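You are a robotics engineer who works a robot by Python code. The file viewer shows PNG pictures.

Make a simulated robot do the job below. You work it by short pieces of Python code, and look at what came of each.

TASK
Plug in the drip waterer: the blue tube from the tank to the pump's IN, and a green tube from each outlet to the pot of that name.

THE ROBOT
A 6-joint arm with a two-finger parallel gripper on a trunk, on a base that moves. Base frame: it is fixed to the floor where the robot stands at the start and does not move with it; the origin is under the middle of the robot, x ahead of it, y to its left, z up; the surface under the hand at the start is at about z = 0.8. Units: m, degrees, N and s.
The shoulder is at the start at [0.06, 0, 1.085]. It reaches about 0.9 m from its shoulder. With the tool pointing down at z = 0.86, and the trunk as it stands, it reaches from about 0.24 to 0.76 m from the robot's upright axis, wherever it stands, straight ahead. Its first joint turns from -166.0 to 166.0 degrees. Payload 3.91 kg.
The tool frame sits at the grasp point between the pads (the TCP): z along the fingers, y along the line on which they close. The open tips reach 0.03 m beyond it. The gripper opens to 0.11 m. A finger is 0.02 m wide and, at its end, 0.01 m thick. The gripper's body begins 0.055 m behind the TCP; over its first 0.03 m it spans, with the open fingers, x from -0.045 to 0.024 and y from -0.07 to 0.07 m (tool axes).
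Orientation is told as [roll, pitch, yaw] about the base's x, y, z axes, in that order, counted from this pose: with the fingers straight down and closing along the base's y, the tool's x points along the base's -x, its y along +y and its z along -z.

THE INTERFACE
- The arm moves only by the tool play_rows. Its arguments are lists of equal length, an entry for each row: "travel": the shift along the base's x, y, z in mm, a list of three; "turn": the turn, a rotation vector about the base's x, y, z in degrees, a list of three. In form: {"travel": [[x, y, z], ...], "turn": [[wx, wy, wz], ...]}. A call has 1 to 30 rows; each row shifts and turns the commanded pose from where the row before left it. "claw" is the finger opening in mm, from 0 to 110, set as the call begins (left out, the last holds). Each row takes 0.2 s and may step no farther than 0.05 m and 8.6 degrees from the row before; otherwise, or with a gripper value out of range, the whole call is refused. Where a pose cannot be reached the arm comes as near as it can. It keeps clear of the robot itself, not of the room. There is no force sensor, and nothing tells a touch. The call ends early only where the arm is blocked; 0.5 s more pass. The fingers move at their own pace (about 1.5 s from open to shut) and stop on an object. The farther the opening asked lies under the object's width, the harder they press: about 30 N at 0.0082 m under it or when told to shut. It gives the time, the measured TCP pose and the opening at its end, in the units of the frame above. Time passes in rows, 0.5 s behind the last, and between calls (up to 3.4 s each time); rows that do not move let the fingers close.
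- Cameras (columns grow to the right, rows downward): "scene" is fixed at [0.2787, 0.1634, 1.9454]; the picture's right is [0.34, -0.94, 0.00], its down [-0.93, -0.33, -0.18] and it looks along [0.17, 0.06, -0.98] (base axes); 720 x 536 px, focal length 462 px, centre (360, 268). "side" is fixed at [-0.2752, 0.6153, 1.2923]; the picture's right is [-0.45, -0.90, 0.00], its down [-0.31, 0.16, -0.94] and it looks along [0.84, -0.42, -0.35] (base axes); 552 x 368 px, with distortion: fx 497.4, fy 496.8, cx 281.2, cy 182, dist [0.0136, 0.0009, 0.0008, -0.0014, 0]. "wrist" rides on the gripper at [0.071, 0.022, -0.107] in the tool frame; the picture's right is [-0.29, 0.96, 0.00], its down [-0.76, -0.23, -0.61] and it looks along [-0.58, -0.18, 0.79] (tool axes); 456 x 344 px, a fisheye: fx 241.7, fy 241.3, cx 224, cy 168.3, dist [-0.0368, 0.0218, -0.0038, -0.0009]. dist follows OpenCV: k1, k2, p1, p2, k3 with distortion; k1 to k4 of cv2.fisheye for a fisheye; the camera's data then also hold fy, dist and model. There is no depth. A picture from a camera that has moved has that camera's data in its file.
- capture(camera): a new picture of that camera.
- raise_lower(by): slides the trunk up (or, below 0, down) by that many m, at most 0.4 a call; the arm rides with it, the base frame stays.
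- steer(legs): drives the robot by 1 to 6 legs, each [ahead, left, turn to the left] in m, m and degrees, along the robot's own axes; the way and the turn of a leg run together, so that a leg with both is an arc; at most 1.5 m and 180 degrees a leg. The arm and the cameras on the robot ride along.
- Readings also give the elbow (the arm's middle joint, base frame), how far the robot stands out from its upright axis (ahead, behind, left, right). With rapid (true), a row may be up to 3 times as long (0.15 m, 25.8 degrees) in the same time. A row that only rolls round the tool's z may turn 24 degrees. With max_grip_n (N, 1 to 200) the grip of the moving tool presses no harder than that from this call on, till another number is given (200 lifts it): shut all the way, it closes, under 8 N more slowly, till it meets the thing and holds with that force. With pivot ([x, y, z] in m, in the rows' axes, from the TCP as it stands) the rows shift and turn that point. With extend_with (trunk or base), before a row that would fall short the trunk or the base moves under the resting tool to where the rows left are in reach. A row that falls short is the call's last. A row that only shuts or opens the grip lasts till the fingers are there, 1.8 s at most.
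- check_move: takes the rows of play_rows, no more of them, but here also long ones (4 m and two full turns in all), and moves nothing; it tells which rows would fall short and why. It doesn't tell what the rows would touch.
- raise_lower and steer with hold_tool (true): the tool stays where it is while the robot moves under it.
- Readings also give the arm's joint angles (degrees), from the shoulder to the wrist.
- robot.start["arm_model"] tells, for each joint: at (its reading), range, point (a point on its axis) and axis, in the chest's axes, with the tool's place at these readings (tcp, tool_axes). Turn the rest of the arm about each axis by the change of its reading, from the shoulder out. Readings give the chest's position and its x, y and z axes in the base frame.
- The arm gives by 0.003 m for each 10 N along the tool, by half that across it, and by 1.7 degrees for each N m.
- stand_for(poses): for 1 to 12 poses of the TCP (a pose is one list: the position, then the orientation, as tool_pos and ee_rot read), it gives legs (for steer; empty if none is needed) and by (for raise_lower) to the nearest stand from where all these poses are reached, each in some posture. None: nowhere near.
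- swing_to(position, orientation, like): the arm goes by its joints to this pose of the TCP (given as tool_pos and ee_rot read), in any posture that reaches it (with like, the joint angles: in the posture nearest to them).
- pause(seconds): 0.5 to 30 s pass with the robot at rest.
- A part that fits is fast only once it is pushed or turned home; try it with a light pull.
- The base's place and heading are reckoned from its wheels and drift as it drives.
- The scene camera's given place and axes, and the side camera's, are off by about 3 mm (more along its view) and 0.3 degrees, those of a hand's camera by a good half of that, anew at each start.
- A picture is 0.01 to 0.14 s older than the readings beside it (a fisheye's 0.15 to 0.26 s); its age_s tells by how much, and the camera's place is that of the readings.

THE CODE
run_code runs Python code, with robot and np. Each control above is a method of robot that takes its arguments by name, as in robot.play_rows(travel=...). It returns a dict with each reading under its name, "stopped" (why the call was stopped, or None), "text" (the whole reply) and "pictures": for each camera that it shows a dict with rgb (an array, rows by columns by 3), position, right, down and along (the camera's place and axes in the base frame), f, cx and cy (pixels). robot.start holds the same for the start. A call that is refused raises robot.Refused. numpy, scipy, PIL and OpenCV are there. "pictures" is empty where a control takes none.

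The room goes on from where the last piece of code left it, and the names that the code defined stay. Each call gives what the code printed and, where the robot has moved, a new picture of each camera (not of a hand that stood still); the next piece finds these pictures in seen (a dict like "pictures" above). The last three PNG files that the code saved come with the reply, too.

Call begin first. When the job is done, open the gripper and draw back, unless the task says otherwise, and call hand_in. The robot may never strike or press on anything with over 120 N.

Request:
begin()

```text
The code runs in /workdir/runs/start0.
time: 0.0
tool_pos: [0.4195, -0.1897, 1.1536]
ee_rot: [0.0, -0.1, -0.1]
gripper_width: 0.11
joint angles: [27.9, 17.3, 0.0, 81.8, 0.0, 80.9, -27.9]
elbow: [0.1293, -0.037, 1.4437]
trunk travel left (down, up): [-0.525, 0.065]
robot x, y, heading: [-0.0015, -0.0013, -0.0]
stands out: [0.472, 0.296, 0.296, 0.296]
chest position: [0.0, -0.0007, 1.0851]
chest axes: [[1.0, 0.0, -0.0004], [0.0, 1.0, -0.0001], [0.0004, 0.0001, 1.0]]
at 0 s; pictures: scene, wrist, side
```

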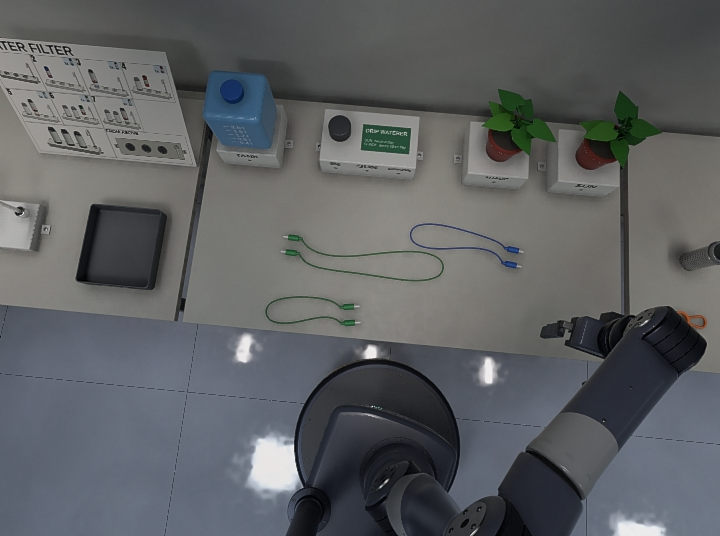

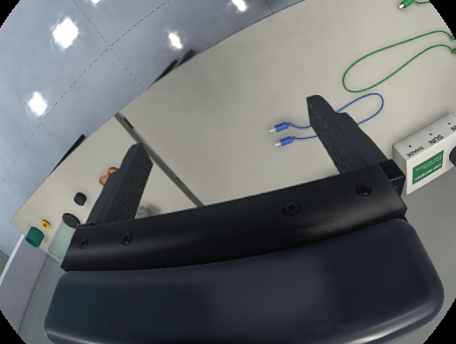

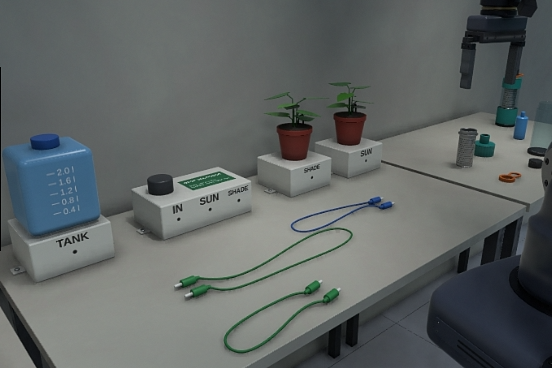

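```python
import numpy as np, cv2
from PIL import Image
print(robot.start.keys())
print(robot.start['arm_model'])
for k,v in robot.start['pictures'].items():
    print(k,{a:b for a,b in v.items() if a!='rgb'})
P=robot.start['pictures']
def crop(p,x0,y0,x1,y1,s,name):
    im=Image.fromarray(p['rgb'] if isinstance(p,dict) else p).crop((x0,y0,x1,y1)).resize((int((x1-x0)*s),int((y1-y0)*s)),Image.BICUBIC)
    im.save(name)
crop(P['scene'],190,50,670,350,3,'a.png')
crop(P['side'],0,60,420,368,3,'b.png')
```

```text
dict_keys(['stopped', 'text', 'time', 'tool_pos', 'ee_rot', 'gripper_width', 'joint angles', 'elbow', 'trunk travel left (down, up)', 'robot x, y, heading', 'stands out', 'chest position', 'chest axes', 'pictures', 'arm_model'])
{'at': [27.93, 17.28, 0.0, 81.82, -0.01, 80.9, -27.93], 'range': [[-164.0, 164.0], [-84.0, 118.0], [0.0, 0.0], [2.0, 152.0], [-164.0, 164.0], [-115.0, 115.0], [-172.0, 172.0]], 'point': [[0.0596, -0.0001, -0.1654], [0.0595, -0.0001, 0.0002], [0.0882, -0.0153, 0.1045], [0.1296, -0.0373, 0.3567], [0.2192, -0.0848, 0.3101], [0.4186, -0.1905, 0.2741], [0.4186, -0.1905, 0.2041]], 'axis': [[0.0004, 0.0001, -1.0], [0.4684, 0.8835, 0.0003], [0.0, 0.0, 0.0], [0.4684, 0.8835, 0.0003], [0.8725, -0.4625, -0.1577], [0.4684, 0.8835, 0.0002], [0.0004, 0.0, -1.0]], 'slides': [False, False, False, False, False, False, False], 'tcp': [0.4187, -0.1905, 0.0691], 'tool_axes': [[-1.0, -0.0001, -0.0004], [-0.0001, 1.0, 0.0], [0.0004, 0.0, -1.0]]}
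scene {'position': array([0.2787, 0.1634, 1.9454]), 'right': array([ 0.3388, -0.9408,  0.    ]), 'down': array([-0.9257, -0.3334, -0.179 ]), 'along': array([ 0.1684,  0.0606, -0.9839]), 'f': 462.4, 'cx': 360.0, 'cy': 268.0, 'age_s': 0.034}
wrist {'position': array([ 0.3497, -0.1684,  1.2594]), 'right': array([2.893e-01, 9.573e-01, 4.000e-04]), 'down': array([ 0.7605, -0.2302,  0.6072]), 'along': array([ 0.5813, -0.1753, -0.7945]), 'f': 241.7, 'cx': 224.0, 'cy': 168.3, 'fy': 241.3, 'dist': array([-0.0368,  0.0218, -0.0038, -0.0009]), 'model': 'fisheye', 'age_s': 0.16}
side {'position': array([-0.2752,  0.6153,  1.2923]), 'right': array([-0.445 , -0.8955,  0.    ]), 'down': array([-0.3147,  0.1564, -0.9362]), 'along': array([ 0.8384, -0.4166, -0.3514]), 'f': 497.4, 'cx': 281.2, 'cy': 182.0, 'fy': 496.8, 'dist': array([ 0.0136,  0.0009,  0.0008, -0.0014,  0.    ]), 'model': 'radial', 'age_s': 0.045}
at 0 s; pictures: a.png, b.png
```

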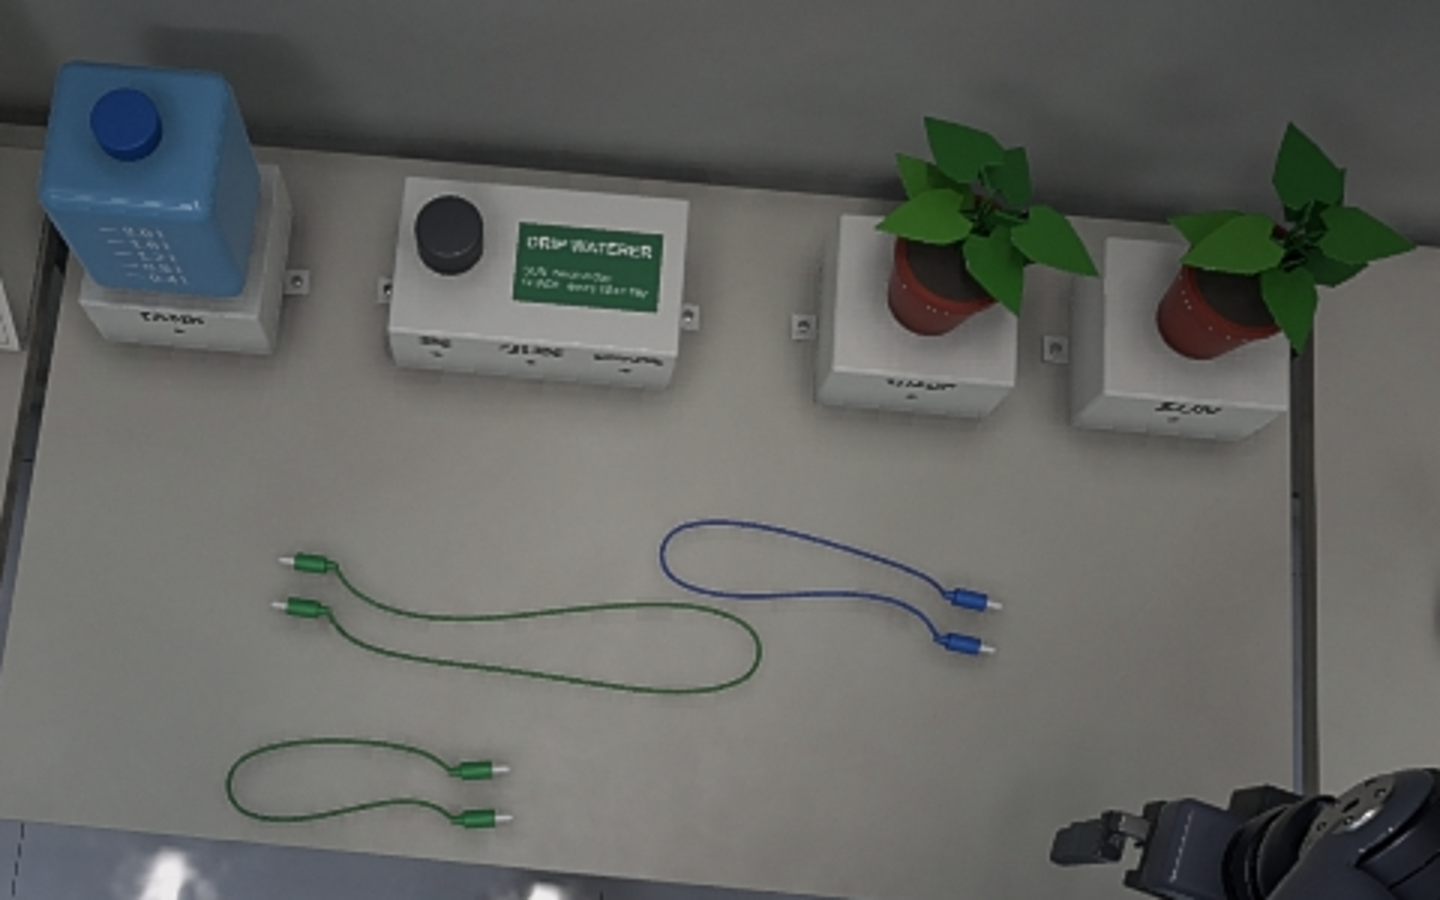

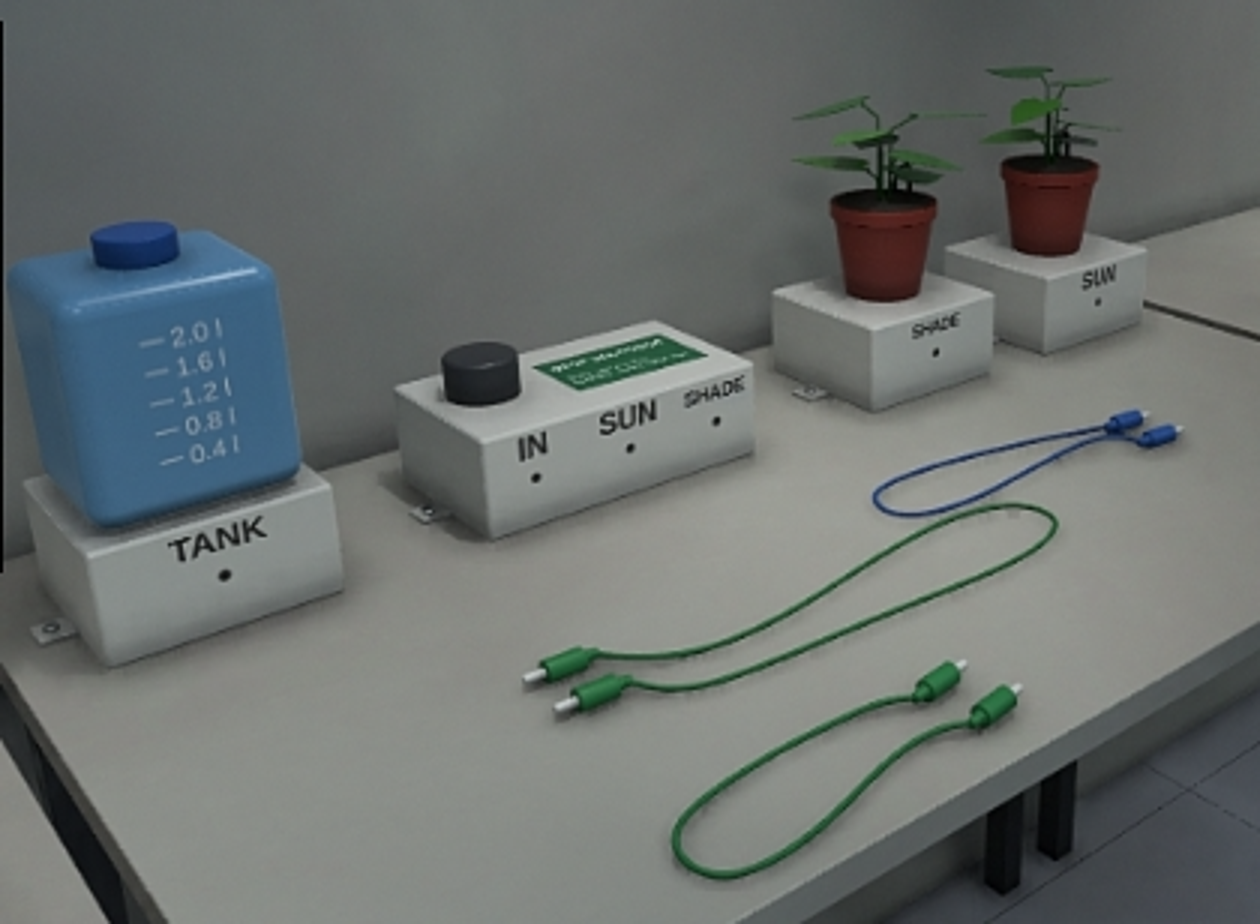

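```python
from scipy.spatial.transform import Rotation as Rot
np.set_printoptions(precision=4,suppress=True,linewidth=150)
def camR(p): return np.array([p['right'],p['down'],p['along']],float)
def Kof(p): return np.array([[p['f'],0,p['cx']],[0,p.get('fy',p['f']),p['cy']],[0,0,1]],float)
def ray(p,u,v):
    K=Kof(p); m=p.get('model')
    pt=np.array([[[u,v]]],float)
    if m=='fisheye': x,y=cv2.fisheye.undistortPoints(pt,K,np.array(p['dist'],float))[0,0]
    elif m=='radial': x,y=cv2.undistortPoints(pt,K,np.array(p['dist'],float))[0,0]
    else: x,y=(u-p['cx'])/p['f'],(v-p['cy'])/p['f']
    d=camR(p).T@np.array([x,y,1.]); return np.array(p['position'],float),d/np.linalg.norm(d)
def proj(p,X):
    X=np.atleast_2d(np.array(X,float)); c=(X-p['position'])@camR(p).T
    K=Kof(p); m=p.get('model')
    if m=='fisheye':
        r=np.hypot(c[:,0],c[:,1]); th=np.arctan2(r,c[:,2]); k=p['dist']
        td=th*(1+k[0]*th**2+k[1]*th**4+k[2]*th**6+k[3]*th**8)
        s=td/np.maximum(r,1e-12)
        o=np.c_[K[0,0]*c[:,0]*s+K[0,2],K[1,1]*c[:,1]*s+K[1,2]]
    elif m=='radial':
        o=cv2.projectPoints(c,np.zeros(3),np.zeros(3),K,np.array(p['dist'],float))[0][:,0]
    else: o=c[:,:2]/c[:,2:]*p['f']+[p['cx'],p['cy']]
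    return o[0] if len(o)==1 else o
def onz(p,u,v,z):
    o,d=ray(p,u,v); return o+d*(z-o[2])/d[2]
def tri(obs):
    A=np.zeros((3,3));b=np.zeros(3)
    for p,u,v in obs:
        o,d=ray(p,u,v); M=np.eye(3)-np.outer(d,d); A+=M;b+=M@o
    X=np.linalg.solve(A,b)
    return X,[np.round(proj(p,X)-[u,v],1) for p,u,v in obs]
sc,sd=P['scene'],P['side']
def A(x,y): return (sc,190+(x+.5)/3-.5,50+(y+.5)/3-.5)
def B(x,y): return (sd,(x+.5)/3-.5,60+(y+.5)/3-.5)
pts={'tank':((179,330),(224,575)),'in':((437,354),(536,477)),'sun':((531,362),(630,448)),'shade':((625,371),(716,421)),'pshade':((911,397),(936,352)),'psun':((1174,419),(1098,302)),
'gl1':((310,563),(566,664)),'gl2':((303,607),(597,692)),'gs1':((476,770),(940,680)),'gs2':((479,819),(995,705)),'b1':((969,600),(1127,420)),'b2':((962,644),(1160,435)),
'gl1t':((279,560),(524,679)),'gl2t':((272,605),(556,709)),'gs1t':((510,769),(965,663)),'gs2t':((512,818),(1021,687)),'b1t':((1002,606),(1149,414)),'b2t':((995,650),(1182,428)),
'pumpTL':((389,331),(483,444)),'pumpTR':((679,352),(753,364)),'pumpBL':((396,366),(492,540)),'pumpBR':((668,389),(753,452)),'tankTR':((263,316),(331,487)),'tankBR':((272,353),(343,590)),'shTL':((834,369),(870,325)),'shTR':((1014,385),(993,294)),'suTL':((1104,393),(1046,277)),'suTR':((1287,409),(1147,251))}
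T0={}
for k,(a,b) in pts.items():
    X,e=tri([A(*a),B(*b)]);T0[k]=X;print(k,X,e)
```

```text
tank [0.6352 0.5911 0.8436] [array([-0.6, -0.5]), array([1.1, 0.3])]
in [0.6889 0.379  0.8444] [array([-0.7, -0.7]), array([1.1, 0.3])]
sun [0.7092 0.3022 0.844 ] [array([-0.6, -0.7]), array([1. , 0.2])]
shade [0.7284 0.2255 0.8444] [array([-0.7, -0.7]), array([1. , 0.2])]
pshade [ 0.7881 -0.0061  0.8447] [array([-0.8, -1. ]), array([1.2, 0.2])]
psun [ 0.8442 -0.2182  0.8438] [array([-0.8, -1. ]), array([1. , 0.1])]
gl1 [0.4897 0.4195 0.813 ] [array([-0.3, -0.3]), array([0.5, 0.1])]
gl2 [0.4527 0.4117 0.8126] [array([-0.4, -0.4]), array([0.8, 0.2])]
gs1 [0.3737 0.2289 0.8137] [array([-0.3, -0.5]), array([0.8, 0.1])]
gs2 [0.3374 0.2132 0.8134] [array([-0.4, -0.6]), array([1.1, 0.2])]
b1 [ 0.6475 -0.1089  0.8137] [array([-0.6, -0.8]), array([1. , 0.1])]
b2 [ 0.6097 -0.114   0.8137] [array([-0.6, -0.9]), array([1.1, 0.1])]
gl1t [0.4835 0.4457 0.8133] [array([-0.5, -0.5]), array([1. , 0.2])]
gl2t [0.4457 0.4373 0.8127] [array([-0.5, -0.6]), array([1.2, 0.2])]
gs1t [0.3847 0.204  0.812 ] [array([-0.6, -0.9]), array([1.4, 0.2])]
gs2t [0.3476 0.1886 0.8124] [array([-0.5, -0.8]), array([1.3, 0.2])]
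b1t [ 0.6527 -0.1363  0.8122] [array([-0.7, -1. ]), array([1.2, 0.1])]
b2t [ 0.6147 -0.141   0.8129] [array([-0.7, -1.1]), array([1.3, 0.1])]
pumpTL [0.6809 0.4157 0.8803] [array([-0.7, -0.7]), array([1.1, 0.3])]
pumpTR [0.7439 0.1872 0.8803] [array([-0.6, -0.7]), array([0.9, 0.2])]
pumpBL [0.6805 0.4158 0.8067] [array([-0.6, -0.6]), array([1. , 0.2])]
pumpBR [0.7421 0.1882 0.8051] [array([-0.9, -1. ]), array([1.5, 0.3])]
tankTR [0.6591 0.5188 0.8782] [array([-1. , -0.8]), array([1.6, 0.4])]
tankBR [0.6552 0.5213 0.8057] [array([-0.5, -0.5]), array([0.9, 0.2])]
shTL [0.7715 0.0667 0.8857] [array([-1.1, -1.4]), array([1.7, 0.3])]
shTR [ 0.8086 -0.0756  0.8823] [array([-0.8, -1. ]), array([1.1, 0.1])]
suTL [ 0.8263 -0.1449  0.884 ] [array([-1. , -1.2]), array([1.3, 0.1])]
suTR [ 0.8643 -0.2887  0.8809] [array([-0.8, -1. ]), array([1. , 0.1])]
at 0 s; pictures: none, as the robot has not moved
```

```python
yaw0=np.radians(14.5)
U=np.array([np.cos(yaw0),np.sin(yaw0),0]);V=np.array([-np.sin(yaw0),np.cos(yaw0),0]);Z=np.array([0,0,1.])
def uvz(X): return np.array([X@U,X@V,X[2]])
for k,X in T0.items(): print(k,uvz(X))
for px in [(184,322),(400,344),(540,360)]: print('edge',uvz(onz(sc,*px,0.805)))
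for nm,(a,b) in {'tanktopR':((210,212),(272,275)),'leaf':((1020,315),(985,115)),'leaf2':((1297,350),(1122,128)),'leaf3':((877,230),(793,160))}.items():
    X,e=tri([A(*a),B(*b)]);print(nm,uvz(X),e)
def L(pl): 
    q=np.array([onz(*A(*p),0.808) for p in pl]);return np.linalg.norm(np.diff(q,axis=0),axis=1).sum()
print('blue',L([(950,595),(900,567),(800,535),(720,521),(675,530),(661,555),(680,585),(740,597),(860,593),(910,607),(940,638)]))
print('long',L([(333,566),(370,602),(450,618),(660,603),(735,617),(760,650),(735,682),(670,692),(400,655),(350,637),(327,611)]))
print('short',L([(455,770),(410,748),(330,740),(255,753),(229,785),(250,813),(300,819),(410,801),(457,818)]))
crop(P['wrist'],0,0,456,344,3,'a.png')
```

```text
tank [0.763  0.4132 0.8436]
in [0.7619 0.1944 0.8444]
sun [0.7623 0.115  0.844 ]
shade [0.7617 0.036  0.8444]
pshade [ 0.7615 -0.2032  0.8447]
psun [ 0.7627 -0.4226  0.8438]
gl1 [0.5791 0.2835 0.813 ]
gl2 [0.5414 0.2853 0.8126]
gs1 [0.4191 0.128  0.8137]
gs2 [0.38   0.122  0.8134]
b1 [ 0.5996 -0.2676  0.8137]
b2 [ 0.5617 -0.263   0.8137]
gl1t [0.5797 0.3104 0.8133]
gl2t [0.541  0.3118 0.8127]
gs1t [0.4235 0.1012 0.812 ]
gs2t [0.3837 0.0956 0.8124]
b1t [ 0.5978 -0.2954  0.8122]
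b2t [ 0.5598 -0.2904  0.8129]
pumpTL [0.7633 0.232  0.8803]
pumpTR [ 0.7671 -0.005   0.8803]
pumpBL [0.7629 0.2321 0.8067]
pumpBR [ 0.7656 -0.0036  0.8051]
tankTR [0.768  0.3372 0.8782]
tankBR [0.7649 0.3407 0.8057]
shTL [ 0.7636 -0.1286  0.8857]
shTR [ 0.7639 -0.2757  0.8823]
suTL [ 0.7637 -0.3471  0.884 ]
suTR [ 0.7645 -0.4959  0.8809]
edge [0.3432 0.5252 0.805 ]
edge [ 0.3391 -0.0068  0.805 ]
edge [ 0.3323 -0.3469  0.805 ]
tanktopR [0.7819 0.3515 1.0214] [array([-0.9, -0.7]), array([1.3, 0.5])]
leaf [ 0.7372 -0.222   1.0555] [array([0.6, 0.9]), array([-0.9, -0.1])]
leaf2 [ 0.753  -0.4298  1.0142] [array([-1. , -1.2]), array([1.2, 0.1])]
leaf3 [ 0.8282 -0.1177  1.0142] [array([-5.6, -6.2]), array([7.2, 1.3])]
blue 0.528966289082853
long 0.7781603642773982
short 0.40539116336466285
at 0 s; pictures: a.png
```

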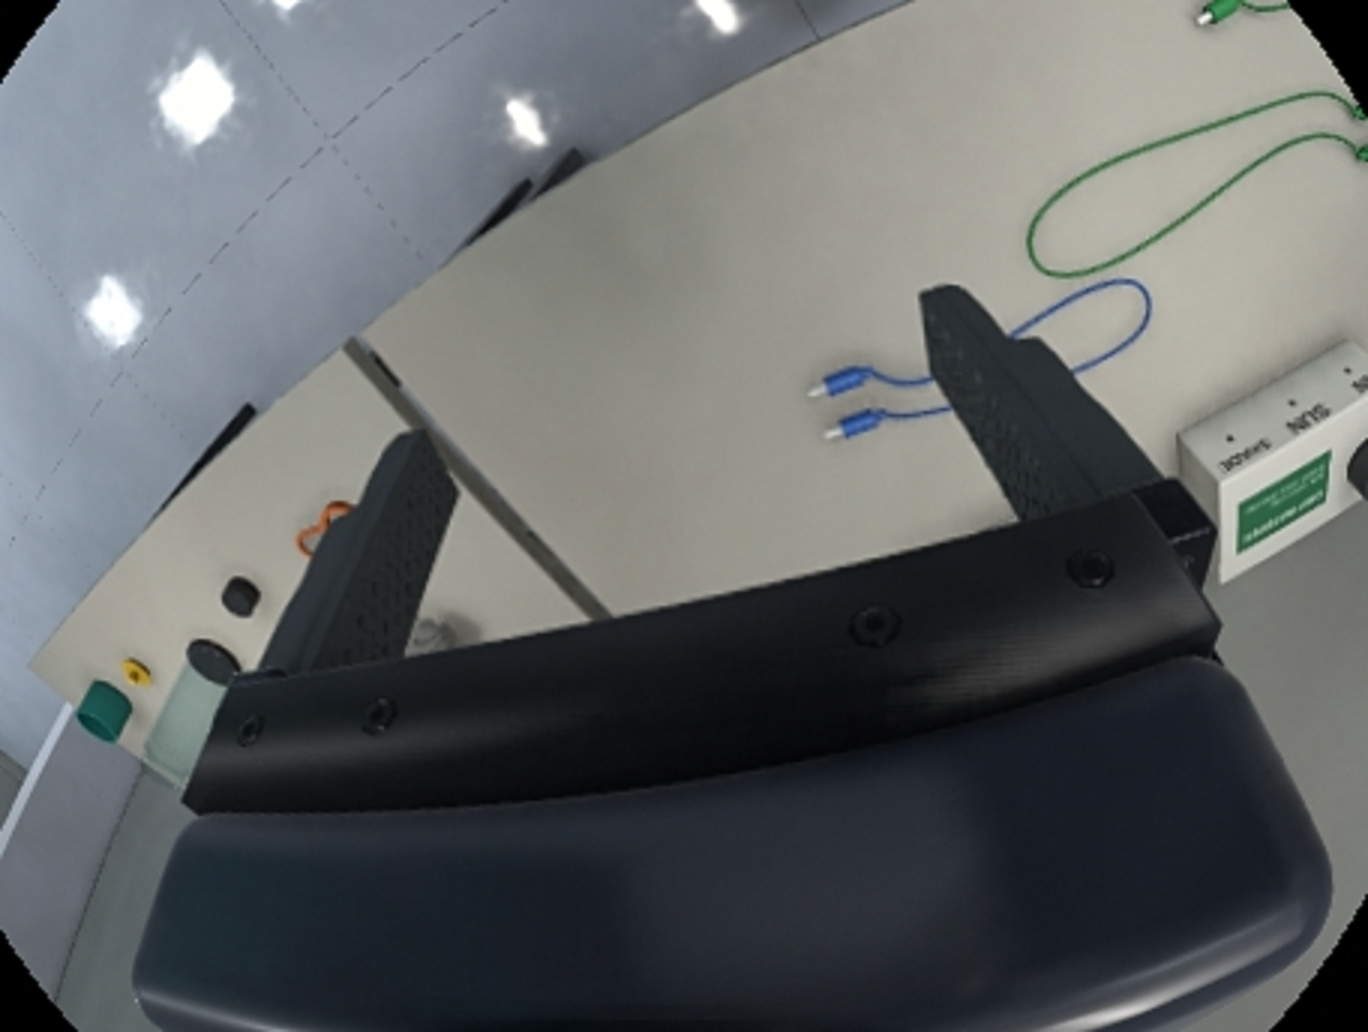

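```python
r=robot.steer(legs=[[0,0,14.5],[0,0.17,0]])
print(r['text'])
```

```text
time: 2.4
tool_pos: [0.4132, 0.0818, 1.1537]
ee_rot: [0.0, 0.1, 14.5]
gripper_width: 0.11
joint angles: [28.0, 17.3, 0.0, 81.8, 0.0, 80.9, -27.9]
elbow: [0.0946, 0.1575, 1.442]
trunk travel left (down, up): [-0.525, 0.065]
robot x, y, heading: [-0.0412, 0.1626, 14.6]
stands out: [0.472, 0.296, 0.296, 0.296]
chest position: [-0.0391, 0.1627, 1.0864]
chest axes: [[0.9687, 0.2483, -0.0004], [-0.2483, 0.9687, 0.0005], [0.0006, -0.0004, 1.0]]
at 2 s; pictures: scene, wrist, side
```

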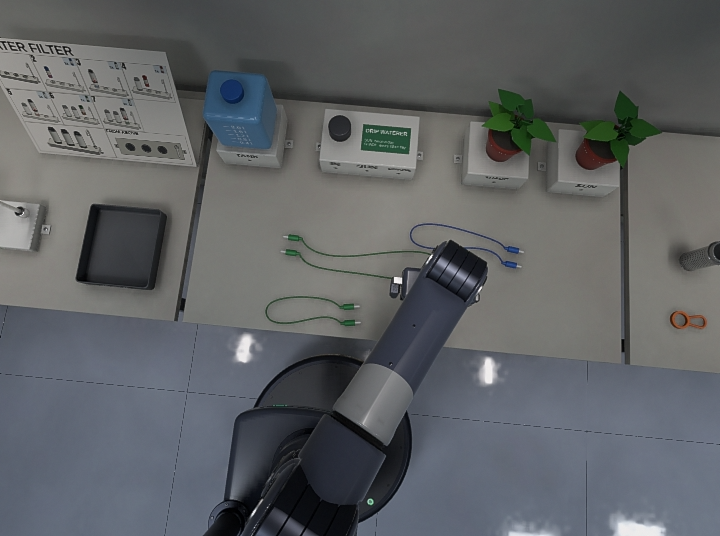

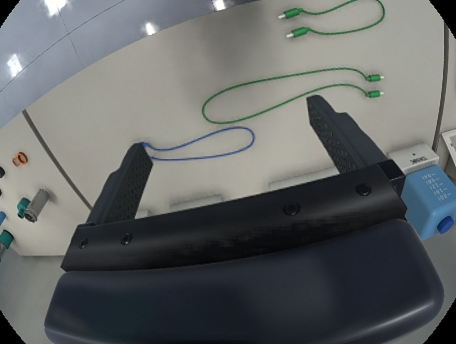

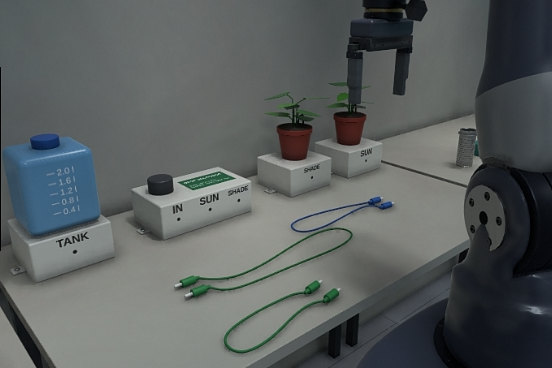

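```python
R0=np.diag([-1.,1,-1])
def Rof(e): return Rot.from_euler('xyz',e,degrees=True).as_matrix()@R0
def Eof(R): return Rot.from_matrix(R@R0).as_euler('xyz',degrees=True)
def Rt(yaw,pitch,roll=0): return Rof([roll,-pitch,14.5+yaw])   # yaw in table frame, pitch>0 fingers forward
def W(u,v,z): return u*U+v*V+z*Z
S={'r':r,'cp':np.array(r['tool_pos']),'cR':Rof(r['ee_rot'])}
def meas(): return np.array(S['r']['tool_pos']),Rof(S['r']['ee_rot'])
def sync():
    S['cp'],S['cR']=meas()
def rows_to(p0,Ra,p,R,step,ang):
    d=(p-p0)*1000; w=Rot.from_matrix(R@Ra.T).as_rotvec(degrees=True)
    n=int(max(1,np.ceil(np.linalg.norm(d)/step),np.ceil(np.linalg.norm(w)/ang)))
    return [(d/n).tolist()]*n,[(w/n).tolist()]*n
def go(p=None,R=None,step=30,ang=7,q=False,**kw):
    p=S['cp'] if p is None else np.array(p,float); R=S['cR'] if R is None else R
    tr,tu=rows_to(S['cp'],S['cR'],p,R,step,ang)
    for i in range(0,len(tr),30):
        r=robot.play_rows(travel=tr[i:i+30],turn=tu[i:i+30],**kw); S['r']=r
        if r['stopped']:
            print('STOPPED',r['text']); sync(); return False
    S['cp'],S['cR']=p,R
    mp,mR=meas()
    if not q: print('t',r['time'],'uvz',uvz(mp),'err mm',uvz(mp-p)*1000,'rot err',np.round(uvz(Rot.from_matrix(mR@R.T).as_rotvec(degrees=True)),2),'w',r['gripper_width'],'J',r['joint angles'])
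    return True
def chk(p,R):
    tr,tu=rows_to(S['cp'],S['cR'],np.array(p),R,50,8.5)
    print(robot.check_move(travel=tr,turn=tu)['text'])
def cap(c='wrist'):
    p=dict(robot.capture(camera=c)['pictures'][c]); p['tp'],p['tR']=meas(); p['cp'],p['cR']=S['cp'].copy(),S['cR'].copy(); return p
chk(W(0.62,0.17,0.93),Rt(0,30))
go(W(0.55,0.17,1.03),Rt(0,30))
print(S['r']['text']); print(S['r']['pictures'].keys())
```

```text
every row is in reach
t 5.3 uvz [0.5484 0.1687 1.0309] err mm [-1.602  -1.3355  0.9   ] rot err [ 0.09  0.2  -0.35] w 0.11 J [-0.4, 25.2, 0.0, 99.9, -0.3, 24.9, 0.7]
time: 5.3
tool_pos: [0.4887, 0.3006, 1.0309]
ee_rot: [0.1, -29.8, 14.1]
gripper_width: 0.11
joint angles: [-0.4, 25.2, 0.0, 99.9, -0.3, 24.9, 0.7]
elbow: [0.1402, 0.2092, 1.4284]
joints allow a turn about the tool's z of: [170.0, -170.0]
trunk travel left (down, up): [-0.525, 0.065]
robot x, y, heading: [-0.0412, 0.1626, 14.6]
stands out: [0.572, 0.296, 0.296, 0.296]
chest position: [-0.0403, 0.1627, 1.0845]
chest axes: [[0.9687, 0.2483, -0.0006], [-0.2483, 0.9687, -0.0005], [0.0005, 0.0006, 1.0]]
dict_keys([])
at 5 s; pictures: scene, wrist, side
```

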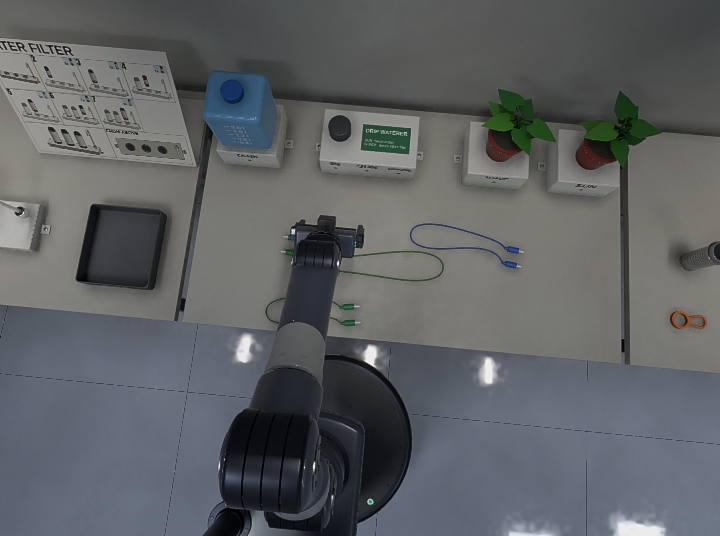

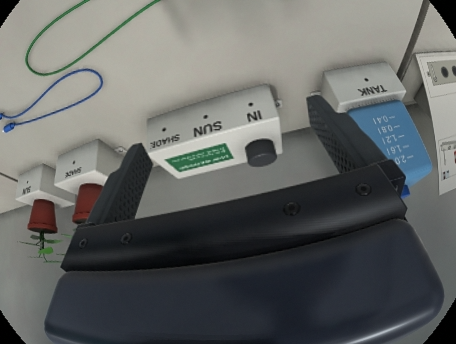

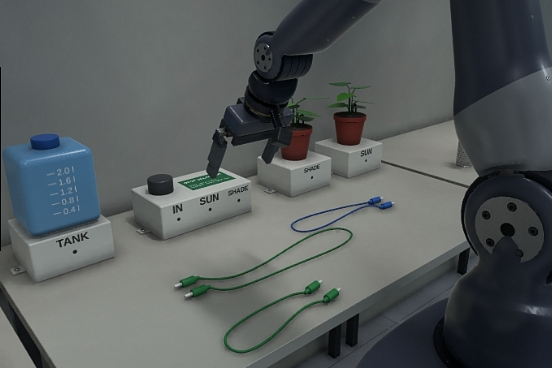

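```python
views=[]
def look():
    S['r']=robot.pause(seconds=0.5); return cap()
for (u,v,z,yw,pt) in [(0.64,0.16,0.93,0,30),(0.69,0.19,0.88,0,30),(0.69,0.115,0.88,0,30),(0.68,0.05,0.90,15,30),(0.66,0.25,0.90,-20,25),(0.67,0.12,0.93,0,18),(0.64,0.30,0.90,0,35),(0.68,0.40,0.885,0,30),(0.66,0.36,0.93,15,28)]:
    if not go(W(u,v,z),Rt(yw,pt)): break
    views.append(look())
def mosaic(ims,name,cols=3,s=1):
    ims=[cv2.resize(i,None,fx=s,fy=s,interpolation=cv2.INTER_CUBIC) if s!=1 else i for i in ims]
    while len(ims)%cols: ims.append(np.zeros_like(ims[0]))
    Image.fromarray(np.vstack([np.hstack(ims[i:i+cols]) for i in range(0,len(ims),cols)])).save(name)
mosaic([v['rgb'] for v in views],'a.png')
```

```text
t 6.7 uvz [0.6386 0.1608 0.9297] err mm [-1.3907  0.8278 -0.3   ] rot err [-0.   0.  -0.3] w 0.11 J [0.8, 47.0, 0.0, 85.0, 1.6, 17.9, -2.2]
t 8.2 uvz [0.6892 0.1897 0.8793] err mm [-0.7567 -0.3313 -0.7   ] rot err [ 0.09 -0.   -0.15] w 0.11 J [-2.5, 57.9, 0.0, 73.7, -3.7, 18.4, 5.7]
t 9.8 uvz [0.6891 0.1146 0.8807] err mm [-0.855  -0.3978  0.7   ] rot err [ 0.17 -0.   -0.1 ] w 0.11 J [5.7, 58.3, 0.0, 72.9, 9.3, 19.1, -13.6]
t 11.4 uvz [0.6791 0.0492 0.9016] err mm [-0.9402 -0.7544  1.6   ] rot err [ 0.24 -0.25  0.  ] w 0.11 J [15.6, 57.2, 0.0, 70.5, 31.9, 29.4, -55.5]
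t 13.7 uvz [0.6602 0.2488 0.901 ] err mm [ 0.2287 -1.1827  1.    ] rot err [-0.19 -0.25 -0.14] w 0.11 J [-12.4, 55.2, 0.0, 72.9, -25.2, 32.7, 51.4]
t 16.1 uvz [0.6684 0.119  0.9319] err mm [-1.6051 -0.9611  1.9   ] rot err [ 0.29 -0.   -0.21] w 0.11 J [5.0, 53.3, 0.0, 68.0, 2.7, 40.8, -6.5]
t 19.1 uvz [0.6382 0.2984 0.9014] err mm [-1.7567 -1.5986  1.4   ] rot err [ 0.16  0.1  -0.29] w 0.11 J [-15.9, 51.8, 0.0, 84.7, -43.2, 13.1, 55.8]
t 20.9 uvz [0.6777 0.3988 0.8856] err mm [-2.2583 -1.1899  0.6   ] rot err [-0.09 -0.    0.05] w 0.11 J [-24.4, 62.0, 0.0, 63.6, -25.3, 29.0, 43.7]
t 22.4 uvz [0.6566 0.3594 0.9312] err mm [-3.3871 -0.5535  1.2   ] rot err [-0.18 -0.36 -0.44] w 0.11 J [-18.6, 52.7, 0.0, 72.5, -4.3, 26.6, 7.1]
at 23 s; pictures: scene, wrist, side, a.png
```

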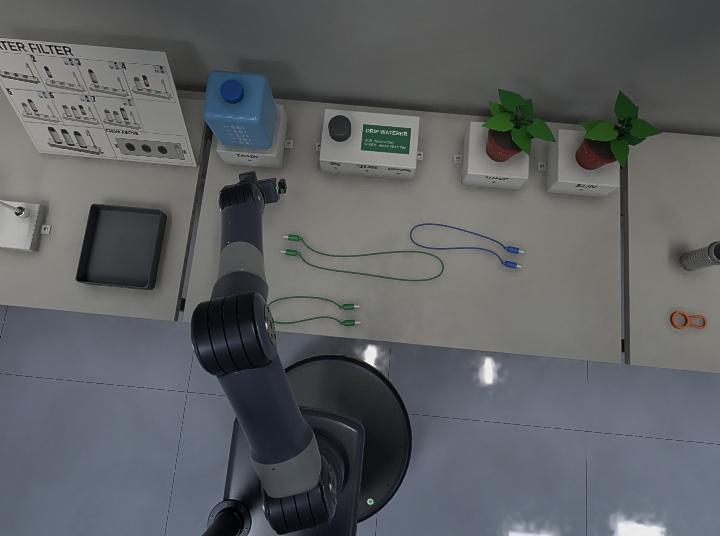

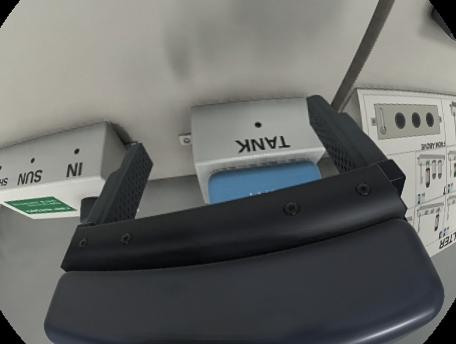

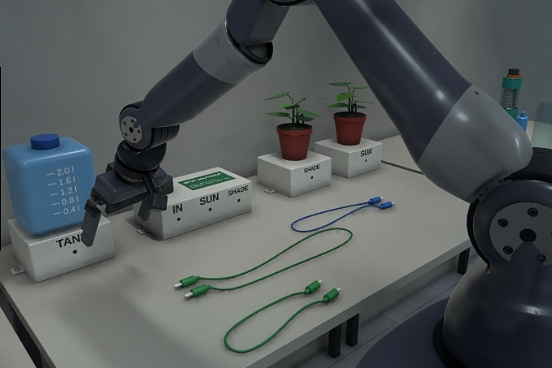

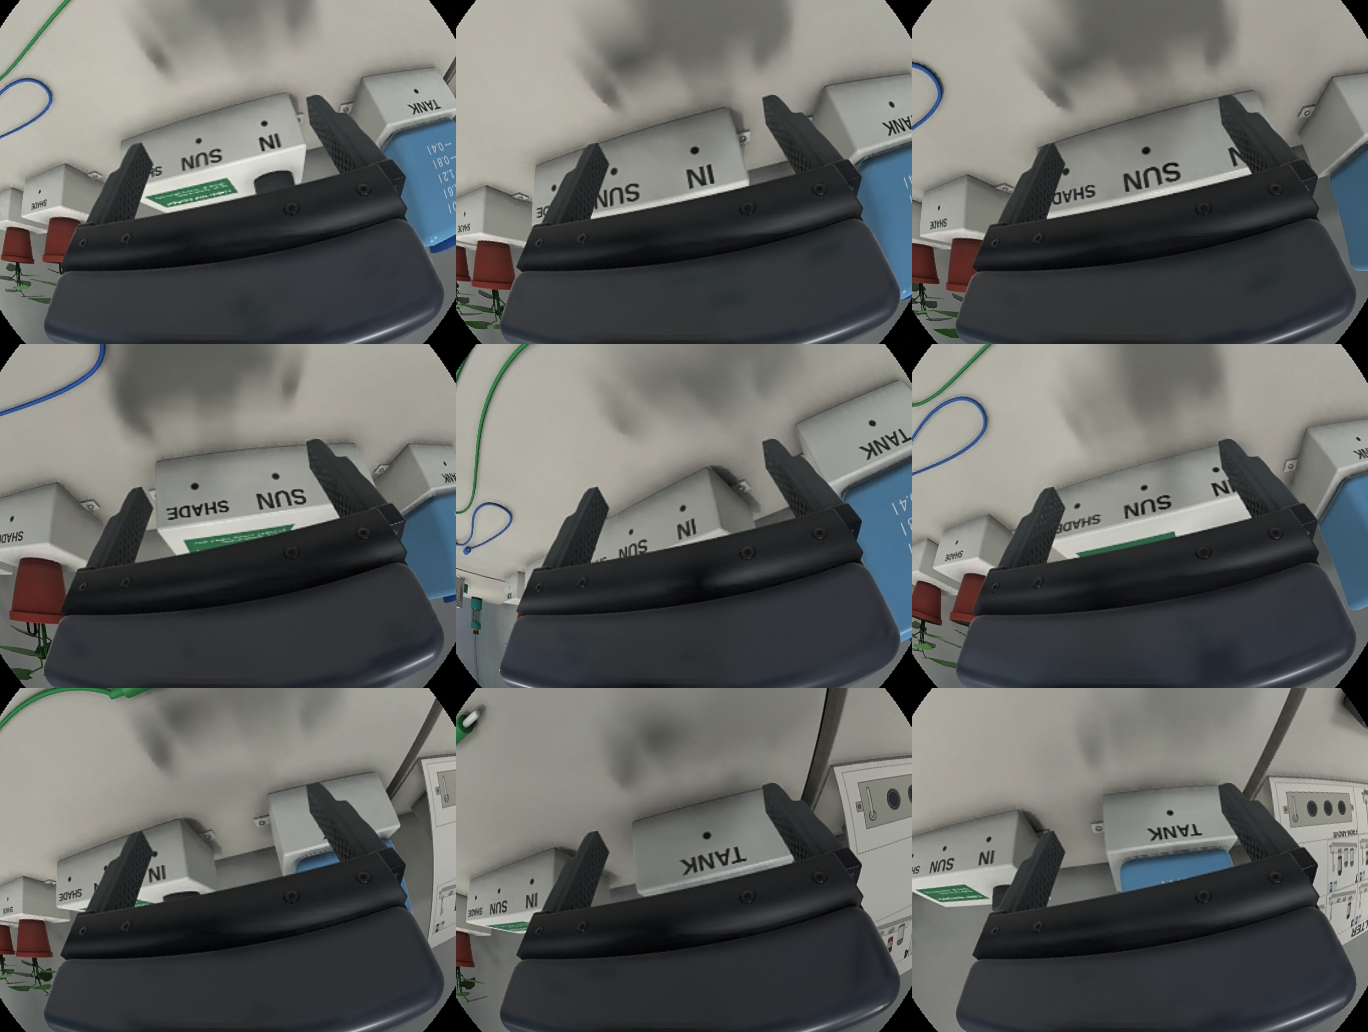

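```python
from scipy.optimize import least_squares
from scipy import ndimage as ndi
def blob(p,u,v,rad=7):
    g=p['rgb'].astype(float).mean(2); H,Wd=g.shape
    u0,v0=int(round(u)),int(round(v))
    if not(rad<=u0<Wd-rad and rad<=v0<H-rad): return None
    gs=ndi.gaussian_filter(g,1.0); w=gs[v0-3:v0+4,u0-3:u0+4]; j,i=np.unravel_index(w.argmin(),w.shape); u0+=i-3;v0+=j-3
    if not(rad<=u0<Wd-rad and rad<=v0<H-rad): return None
    w=g[v0-rad:v0+rad+1,u0-rad:u0+rad+1]; bg=np.percentile(w,70); mn=w.min()
    d=np.clip((bg-w)/(bg-mn+1e-6),0,1); lab,n=ndi.label(d>0.35); l=lab[rad,rad]
    if l==0: return None
    m=lab==l
    if m[0].any() or m[-1].any() or m[:,0].any() or m[:,-1].any(): return None
    m=ndi.binary_dilation(m); d=np.clip(d-0.12,0,0.7)*m; yy,xx=np.mgrid[-rad:rad+1,-rad:rad+1]
    return np.array([u0+(d*xx).sum()/d.sum(),v0+(d*yy).sum()/d.sum(),d.sum()/0.7,bg-mn])
hn=['tank','in','sun','shade','pshade']
obs=[]
for i,v in enumerate(views):
    for h in hn:
        q=proj(v,T0[h]); b=blob(v,*q)
        if b is not None and b[3]>50: obs.append((i,h,b[:2])); print(i,h,np.round(q,1),np.round(b,2))
for v in views[:3]:
    print(v['tR'].T@(v['position']-v['tp']), (camR(v)@v['tR']).ravel())
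```

```text
0 tank [419.5  93.1] [415.75  90.83  14.   143.27]
0 in [269.1 125. ] [263.86 123.09  27.52 148.27]
0 sun [203.1 142. ] [198.2  140.44  25.13 129.67]
0 pshade [ 41.  192.2] [ 39.32 191.21   6.12 126.33]
1 tank [439.5 108.3] [435.24 104.1   22.17 136.33]
1 sun [163.4 175. ] [157.55 171.02  38.35 116.  ]
1 pshade [  9.7 216.2] [  8.22 213.54   4.88 120.33]
2 pshade [ 28.7 208.9] [ 26.49 207.47   7.87 122.33]
3 tank [447.1 121.8] [444.45 119.32   6.81 131.33]
3 sun [281.5 134.6] [275.2  131.9   35.65 129.33]
3 pshade [ 13.4 176.1] [ 11.44 174.4   14.98 122.67]
4 tank [421.6  80. ] [415.89  78.84  33.55 128.33]
4 in [230.5 165.5] [226.37 163.9   28.01 113.67]
4 sun [177.8 189. ] [174.6  187.44  16.94 121.33]
5 sun [236.5 144.3] [231.72 143.37  26.89 124.67]
5 shade [168.6 162.4] [164.77 161.51  22.59 121.  ]
5 pshade [ 45.2 199.1] [ 44.33 197.97   6.87 111.  ]
6 shade [ 71.7 193.4] [ 69.11 190.78  10.5  125.67]
6 pshade [  8.6 212.5] [  7.28 210.66   4.63  91.67]
7 tank [255.  150.5] [250.44 147.11  46.06 100.33]
7 in [ 77.3 195.9] [ 75.54 193.12  16.23 113.  ]
7 sun [ 44.2 204.7] [ 42.65 202.49   9.37 108.  ]
7 shade [ 20.4 211.3] [ 19.45 209.23   6.8  105.93]
8 tank [262.  127.8] [257.64 124.42  26.95 134.27]
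8 in [ 77.5 154.3] [ 76.31 150.91  19.11 116.67]
8 sun [ 32.5 163.2] [ 32.23 160.03  12.99 118.33]
[ 0.0691  0.0205 -0.1076] [-0.2901  0.957   0.0038 -0.7621 -0.2286 -0.6059 -0.5789 -0.1786  0.7957]
[ 0.0719  0.0214 -0.1058] [-0.2904  0.9569 -0.0016 -0.7593 -0.2314 -0.6083 -0.5824 -0.1754  0.7938]
[ 0.0704  0.0217 -0.1068] [-0.2922  0.9563  0.0019 -0.7594 -0.2308 -0.6083 -0.5814 -0.1792  0.7937]
at 23 s; pictures: none, as the robot has not moved
```

```python
def blob2(p,u,v,rad=8):
    g=ndi.gaussian_filter(p['rgb'].astype(float).mean(2),1.5)
    u0,v0=int(round(u)),int(round(v))
    if not(8<=u0<g.shape[1]-8 and 8<=v0<g.shape[0]-8): return None
    w=g[v0-4:v0+5,u0-4:u0+5]; j,i=np.unravel_index(w.argmin(),w.shape)
    return blob(p,u0+i-4,v0+j-4,rad)
obs=[]
for i,v in enumerate(views):
    for h in hn:
        q=proj(v,T0[h]+W(0,-0.004,-0.003)); b=blob2(v,*q,rad=7)
        if b is not None and b[3]>80 and b[2]>8 and np.hypot(*(b[:2]-q))<5: obs.append((i,h,b[:2]))
print([(i,h) for i,h,_ in obs])
ct0=np.mean([v['tR'].T@(v['position']-v['tp']) for v in views],0)
cR0=Rot.from_matrix([(camR(v)@v['tR']) for v in views]).mean().as_matrix()
print(ct0,cR0)
def posesrc(v,src):
    if src=='cmd': return v['cp'],v['cR']
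    if src=='meas': return v['tp'],v['tR']
    R=camR(v).T@cR0; p=v['position']-R@ct0
    if src=='cam': return p,R
    if src=='avg': return (p+v['tp'])/2,Rot.from_matrix([R,v['tR']]).mean().as_matrix()
    if src=='avg3': return (p+v['tp']+v['cp'])/3,Rot.from_matrix([R,v['tR'],v['cR']]).mean().as_matrix()
def mkcam(v,p,R,x):
    c=dict(v); c['position']=p+R@(ct0+x[:3]/1000); M=Rot.from_rotvec(x[3:6],degrees=True).as_matrix()@cR0@R.T
    c['right'],c['down'],c['along']=M; return c
for src in ['cmd','meas','cam','avg','avg3']:
    def f(x):
        res=[]
        cams=[mkcam(v,*posesrc(v,src),x) for v in views]
        for i,h,q in obs:
            k=hn.index(h); res+=list(proj(cams[i],T0[h]+x[6+3*k:9+3*k]/1000)-q)
        return np.r_[res,x[:3]/1.7*0.5,x[3:6]/0.17*0.5,x[6:]*0.01]
    s=least_squares(f,np.zeros(6+15)); print(src,'rms',np.sqrt(np.mean(s.fun[:2*len(obs)]**2)),s.x[:6])
    for k,h in enumerate(hn): print('   ',h,uvz(T0[h]+s.x[6+3*k:9+3*k]/1000))
for v in views:
    a=posesrc(v,'cam'); print(uvz(a[0]-v['cp'])*1000,uvz(v['tp']-v['cp'])*1000,uvz(Rot.from_matrix(a[1]@v['cR'].T).as_rotvec(degrees=True)),uvz(Rot.from_matrix(v['tR']@v['cR'].T).as_rotvec(degrees=True)))
```

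```text
[(0, 'tank'), (0, 'in'), (0, 'sun'), (1, 'tank'), (1, 'in'), (1, 'sun'), (2, 'sun'), (3, 'sun'), (3, 'shade'), (3, 'pshade'), (4, 'tank'), (4, 'in'), (4, 'sun'), (5, 'tank'), (5, 'in'), (5, 'sun'), (5, 'shade'), (6, 'shade'), (7, 'tank'), (7, 'in'), (7, 'sun'), (8, 'tank'), (8, 'in'), (8, 'sun')]
[ 0.0706  0.0213 -0.1055] [[-0.2904  0.9569  0.0005]
 [-0.7598 -0.2303 -0.608 ]
 [-0.5817 -0.177   0.7939]]
cmd rms 0.5117100377968796 [ 1.7858  2.4559 -0.666   0.0877 -0.0993 -0.2275]
    tank [0.7625 0.4129 0.8386]
    in [0.7628 0.1925 0.8383]
    sun [0.7622 0.1129 0.8386]
    shade [0.7639 0.0325 0.838 ]
    pshade [ 0.7585 -0.2037  0.8406]
meas rms 0.568336116146458 [ 2.8199  1.8604  1.3066 -0.1171  0.1284  0.008 ]
    tank [0.7614 0.4108 0.8358]
    in [0.7604 0.1909 0.8363]
    sun [0.7606 0.1109 0.8363]
    shade [0.7599 0.0303 0.8374]
    pshade [ 0.756  -0.2054  0.84  ]
cam rms 0.504693856625747 [ 1.3718  0.248   1.752  -0.1774  0.1593  0.1643]
    tank [0.7627 0.4093 0.8353]
    in [0.7621 0.1891 0.8361]
    sun [0.762  0.1092 0.8367]
    shade [0.7615 0.0294 0.8374]
    pshade [ 0.7575 -0.2049  0.8415]
avg rms 0.4573637139811512 [ 2.1044  1.0454  1.5389 -0.1471  0.1455  0.0853]
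    tank [0.7621 0.41   0.8356]
    in [0.7612 0.19   0.8362]
    sun [0.7613 0.11   0.8365]
    shade [0.7606 0.0299 0.8374]
    pshade [ 0.7567 -0.2052  0.8408]
avg3 rms 0.3735210828332651 [ 1.9935  1.5171  0.8438 -0.0708  0.0655 -0.0187]
    tank [0.7622 0.411  0.8365]
    in [0.7618 0.1908 0.8369]
    sun [0.7616 0.111  0.8372]
    shade [0.7617 0.0308 0.8376]
    pshade [ 0.7573 -0.2047  0.8407]
[-0.8953  0.2882  1.6968] [-0.9501  1.3335 -0.5   ] [ 0.0491  0.0074 -0.1496] [ 0.1727 -0.2003 -0.0997]
[-2.8984 -0.3393 -0.6374] [-1.6564 -0.6151 -0.3   ] [ 0.1811 -0.0491 -0.093 ] [ 0.0866 -0.0002 -0.15  ]
[-1.2605 -0.7713  2.1741] [-0.7615 -0.8351  0.9   ] [ 0.1558  0.0038 -0.2323] [ 0.1732 -0.0003 -0.1   ]
[-0.5647 -0.9038  1.1539] [-0.9185 -1.0699  1.4   ] [ 0.1781 -0.1925 -0.0422] [ 0.193  -0.0521 -0.0998]
[ 0.9002 -0.7488  1.2617] [ 0.2287 -1.1827  1.    ] [-0.1625 -0.2835 -0.0885] [-0.1029 -0.2818 -0.1   ]
[-0.6208  0.1405  1.272 ] [-1.5083 -0.9861  1.8   ] [ 0.3131  0.1101 -0.2718] [ 0.2857  0.0993 -0.2075]
[-1.9275 -2.21    0.2706] [-1.7567 -1.5986  1.5   ] [ 0.2225  0.1556 -0.2168] [ 0.1643  0.0994 -0.2854]
[-1.5805 -0.333  -0.2505] [-2.0146 -1.0464  0.4   ] [-0.0475 -0.1442  0.0755] [-0.0866 -0.0001  0.05  ]
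[-1.0248 -1.8996 -0.1855] [-1.0352 -0.6453  0.8   ] [ 0.4114 -0.1301  0.1177] [ 0.4181 -0.1989  0.0887]
at 23 s; pictures: none, as the robot has not moved
```

```python
XC=s.x[:6].copy()
H={h:T0[h]+s.x[6+3*k:9+3*k]/1000 for k,h in enumerate(hn)}
def cc(v,src='avg3'): return mkcam(v,*posesrc(v,src),XC)
go(W(0.60,0.25,0.97),Rt(0,22))
chk(W(0.60,-0.24,0.90),Rt(-90,22))
go(W(0.60,-0.15,0.95),Rt(-90,22),claw=60)
vb=[]
for (u,v,z,yw,pt) in [(0.60,-0.26,0.90,-90,22),(0.60,-0.22,0.86,-90,22),(0.60,-0.29,0.86,-90,22),(0.57,-0.26,0.86,-70,15)]:
    if not go(W(u,v,z),Rt(yw,pt)): break
    vb.append(look())
mosaic([v['rgb'][20:220,100:360] for v in vb],'a.png',2,3)
```

```text
t 24.6 uvz [0.599  0.2485 0.9709] err mm [-0.9915 -1.4633  0.9   ] rot err [-0.  -0.1 -0.4] w 0.11 J [-10.1, 40.2, 0.0, 85.8, -7.1, 32.3, 15.5]
every row is in reach
t 28.0 uvz [ 0.5993 -0.1525  0.9522] err mm [-0.6966 -2.5114  2.2   ] rot err [-0.1  -0.28 -0.19] w 0.0601 J [24.2, 58.0, 0.0, 55.7, -23.6, 58.9, 76.9]
t 29.6 uvz [ 0.5985 -0.2626  0.9005] err mm [-1.4908 -2.6198  0.5   ] rot err [-0.   -0.19 -0.23] w 0.0601 J [33.2, 71.0, 0.0, 38.4, -21.3, 59.6, 66.1]
t 31.5 uvz [ 0.599  -0.2226  0.8607] err mm [-1.0453 -2.5552  0.7   ] rot err [-0.   -0.19 -0.23] w 0.0601 J [30.0, 71.3, 0.0, 45.6, -23.7, 53.9, 72.7]
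t 33.0 uvz [ 0.5985 -0.2922  0.8612] err mm [-1.4874 -2.1616  1.2   ] rot err [-0.   -0.09 -0.26] w 0.0601 J [35.3, 78.1, 0.0, 30.8, -20.7, 59.5, 63.7]
t 34.7 uvz [ 0.568  -0.2616  0.8609] err mm [-2.0192 -1.6451  0.9   ] rot err [ 0.1  -0.27 -0.42] w 0.0601 J [37.7, 69.9, 0.0, 47.0, -10.1, 50.6, 38.2]
at 35 s; pictures: scene, wrist, side, a.png
```

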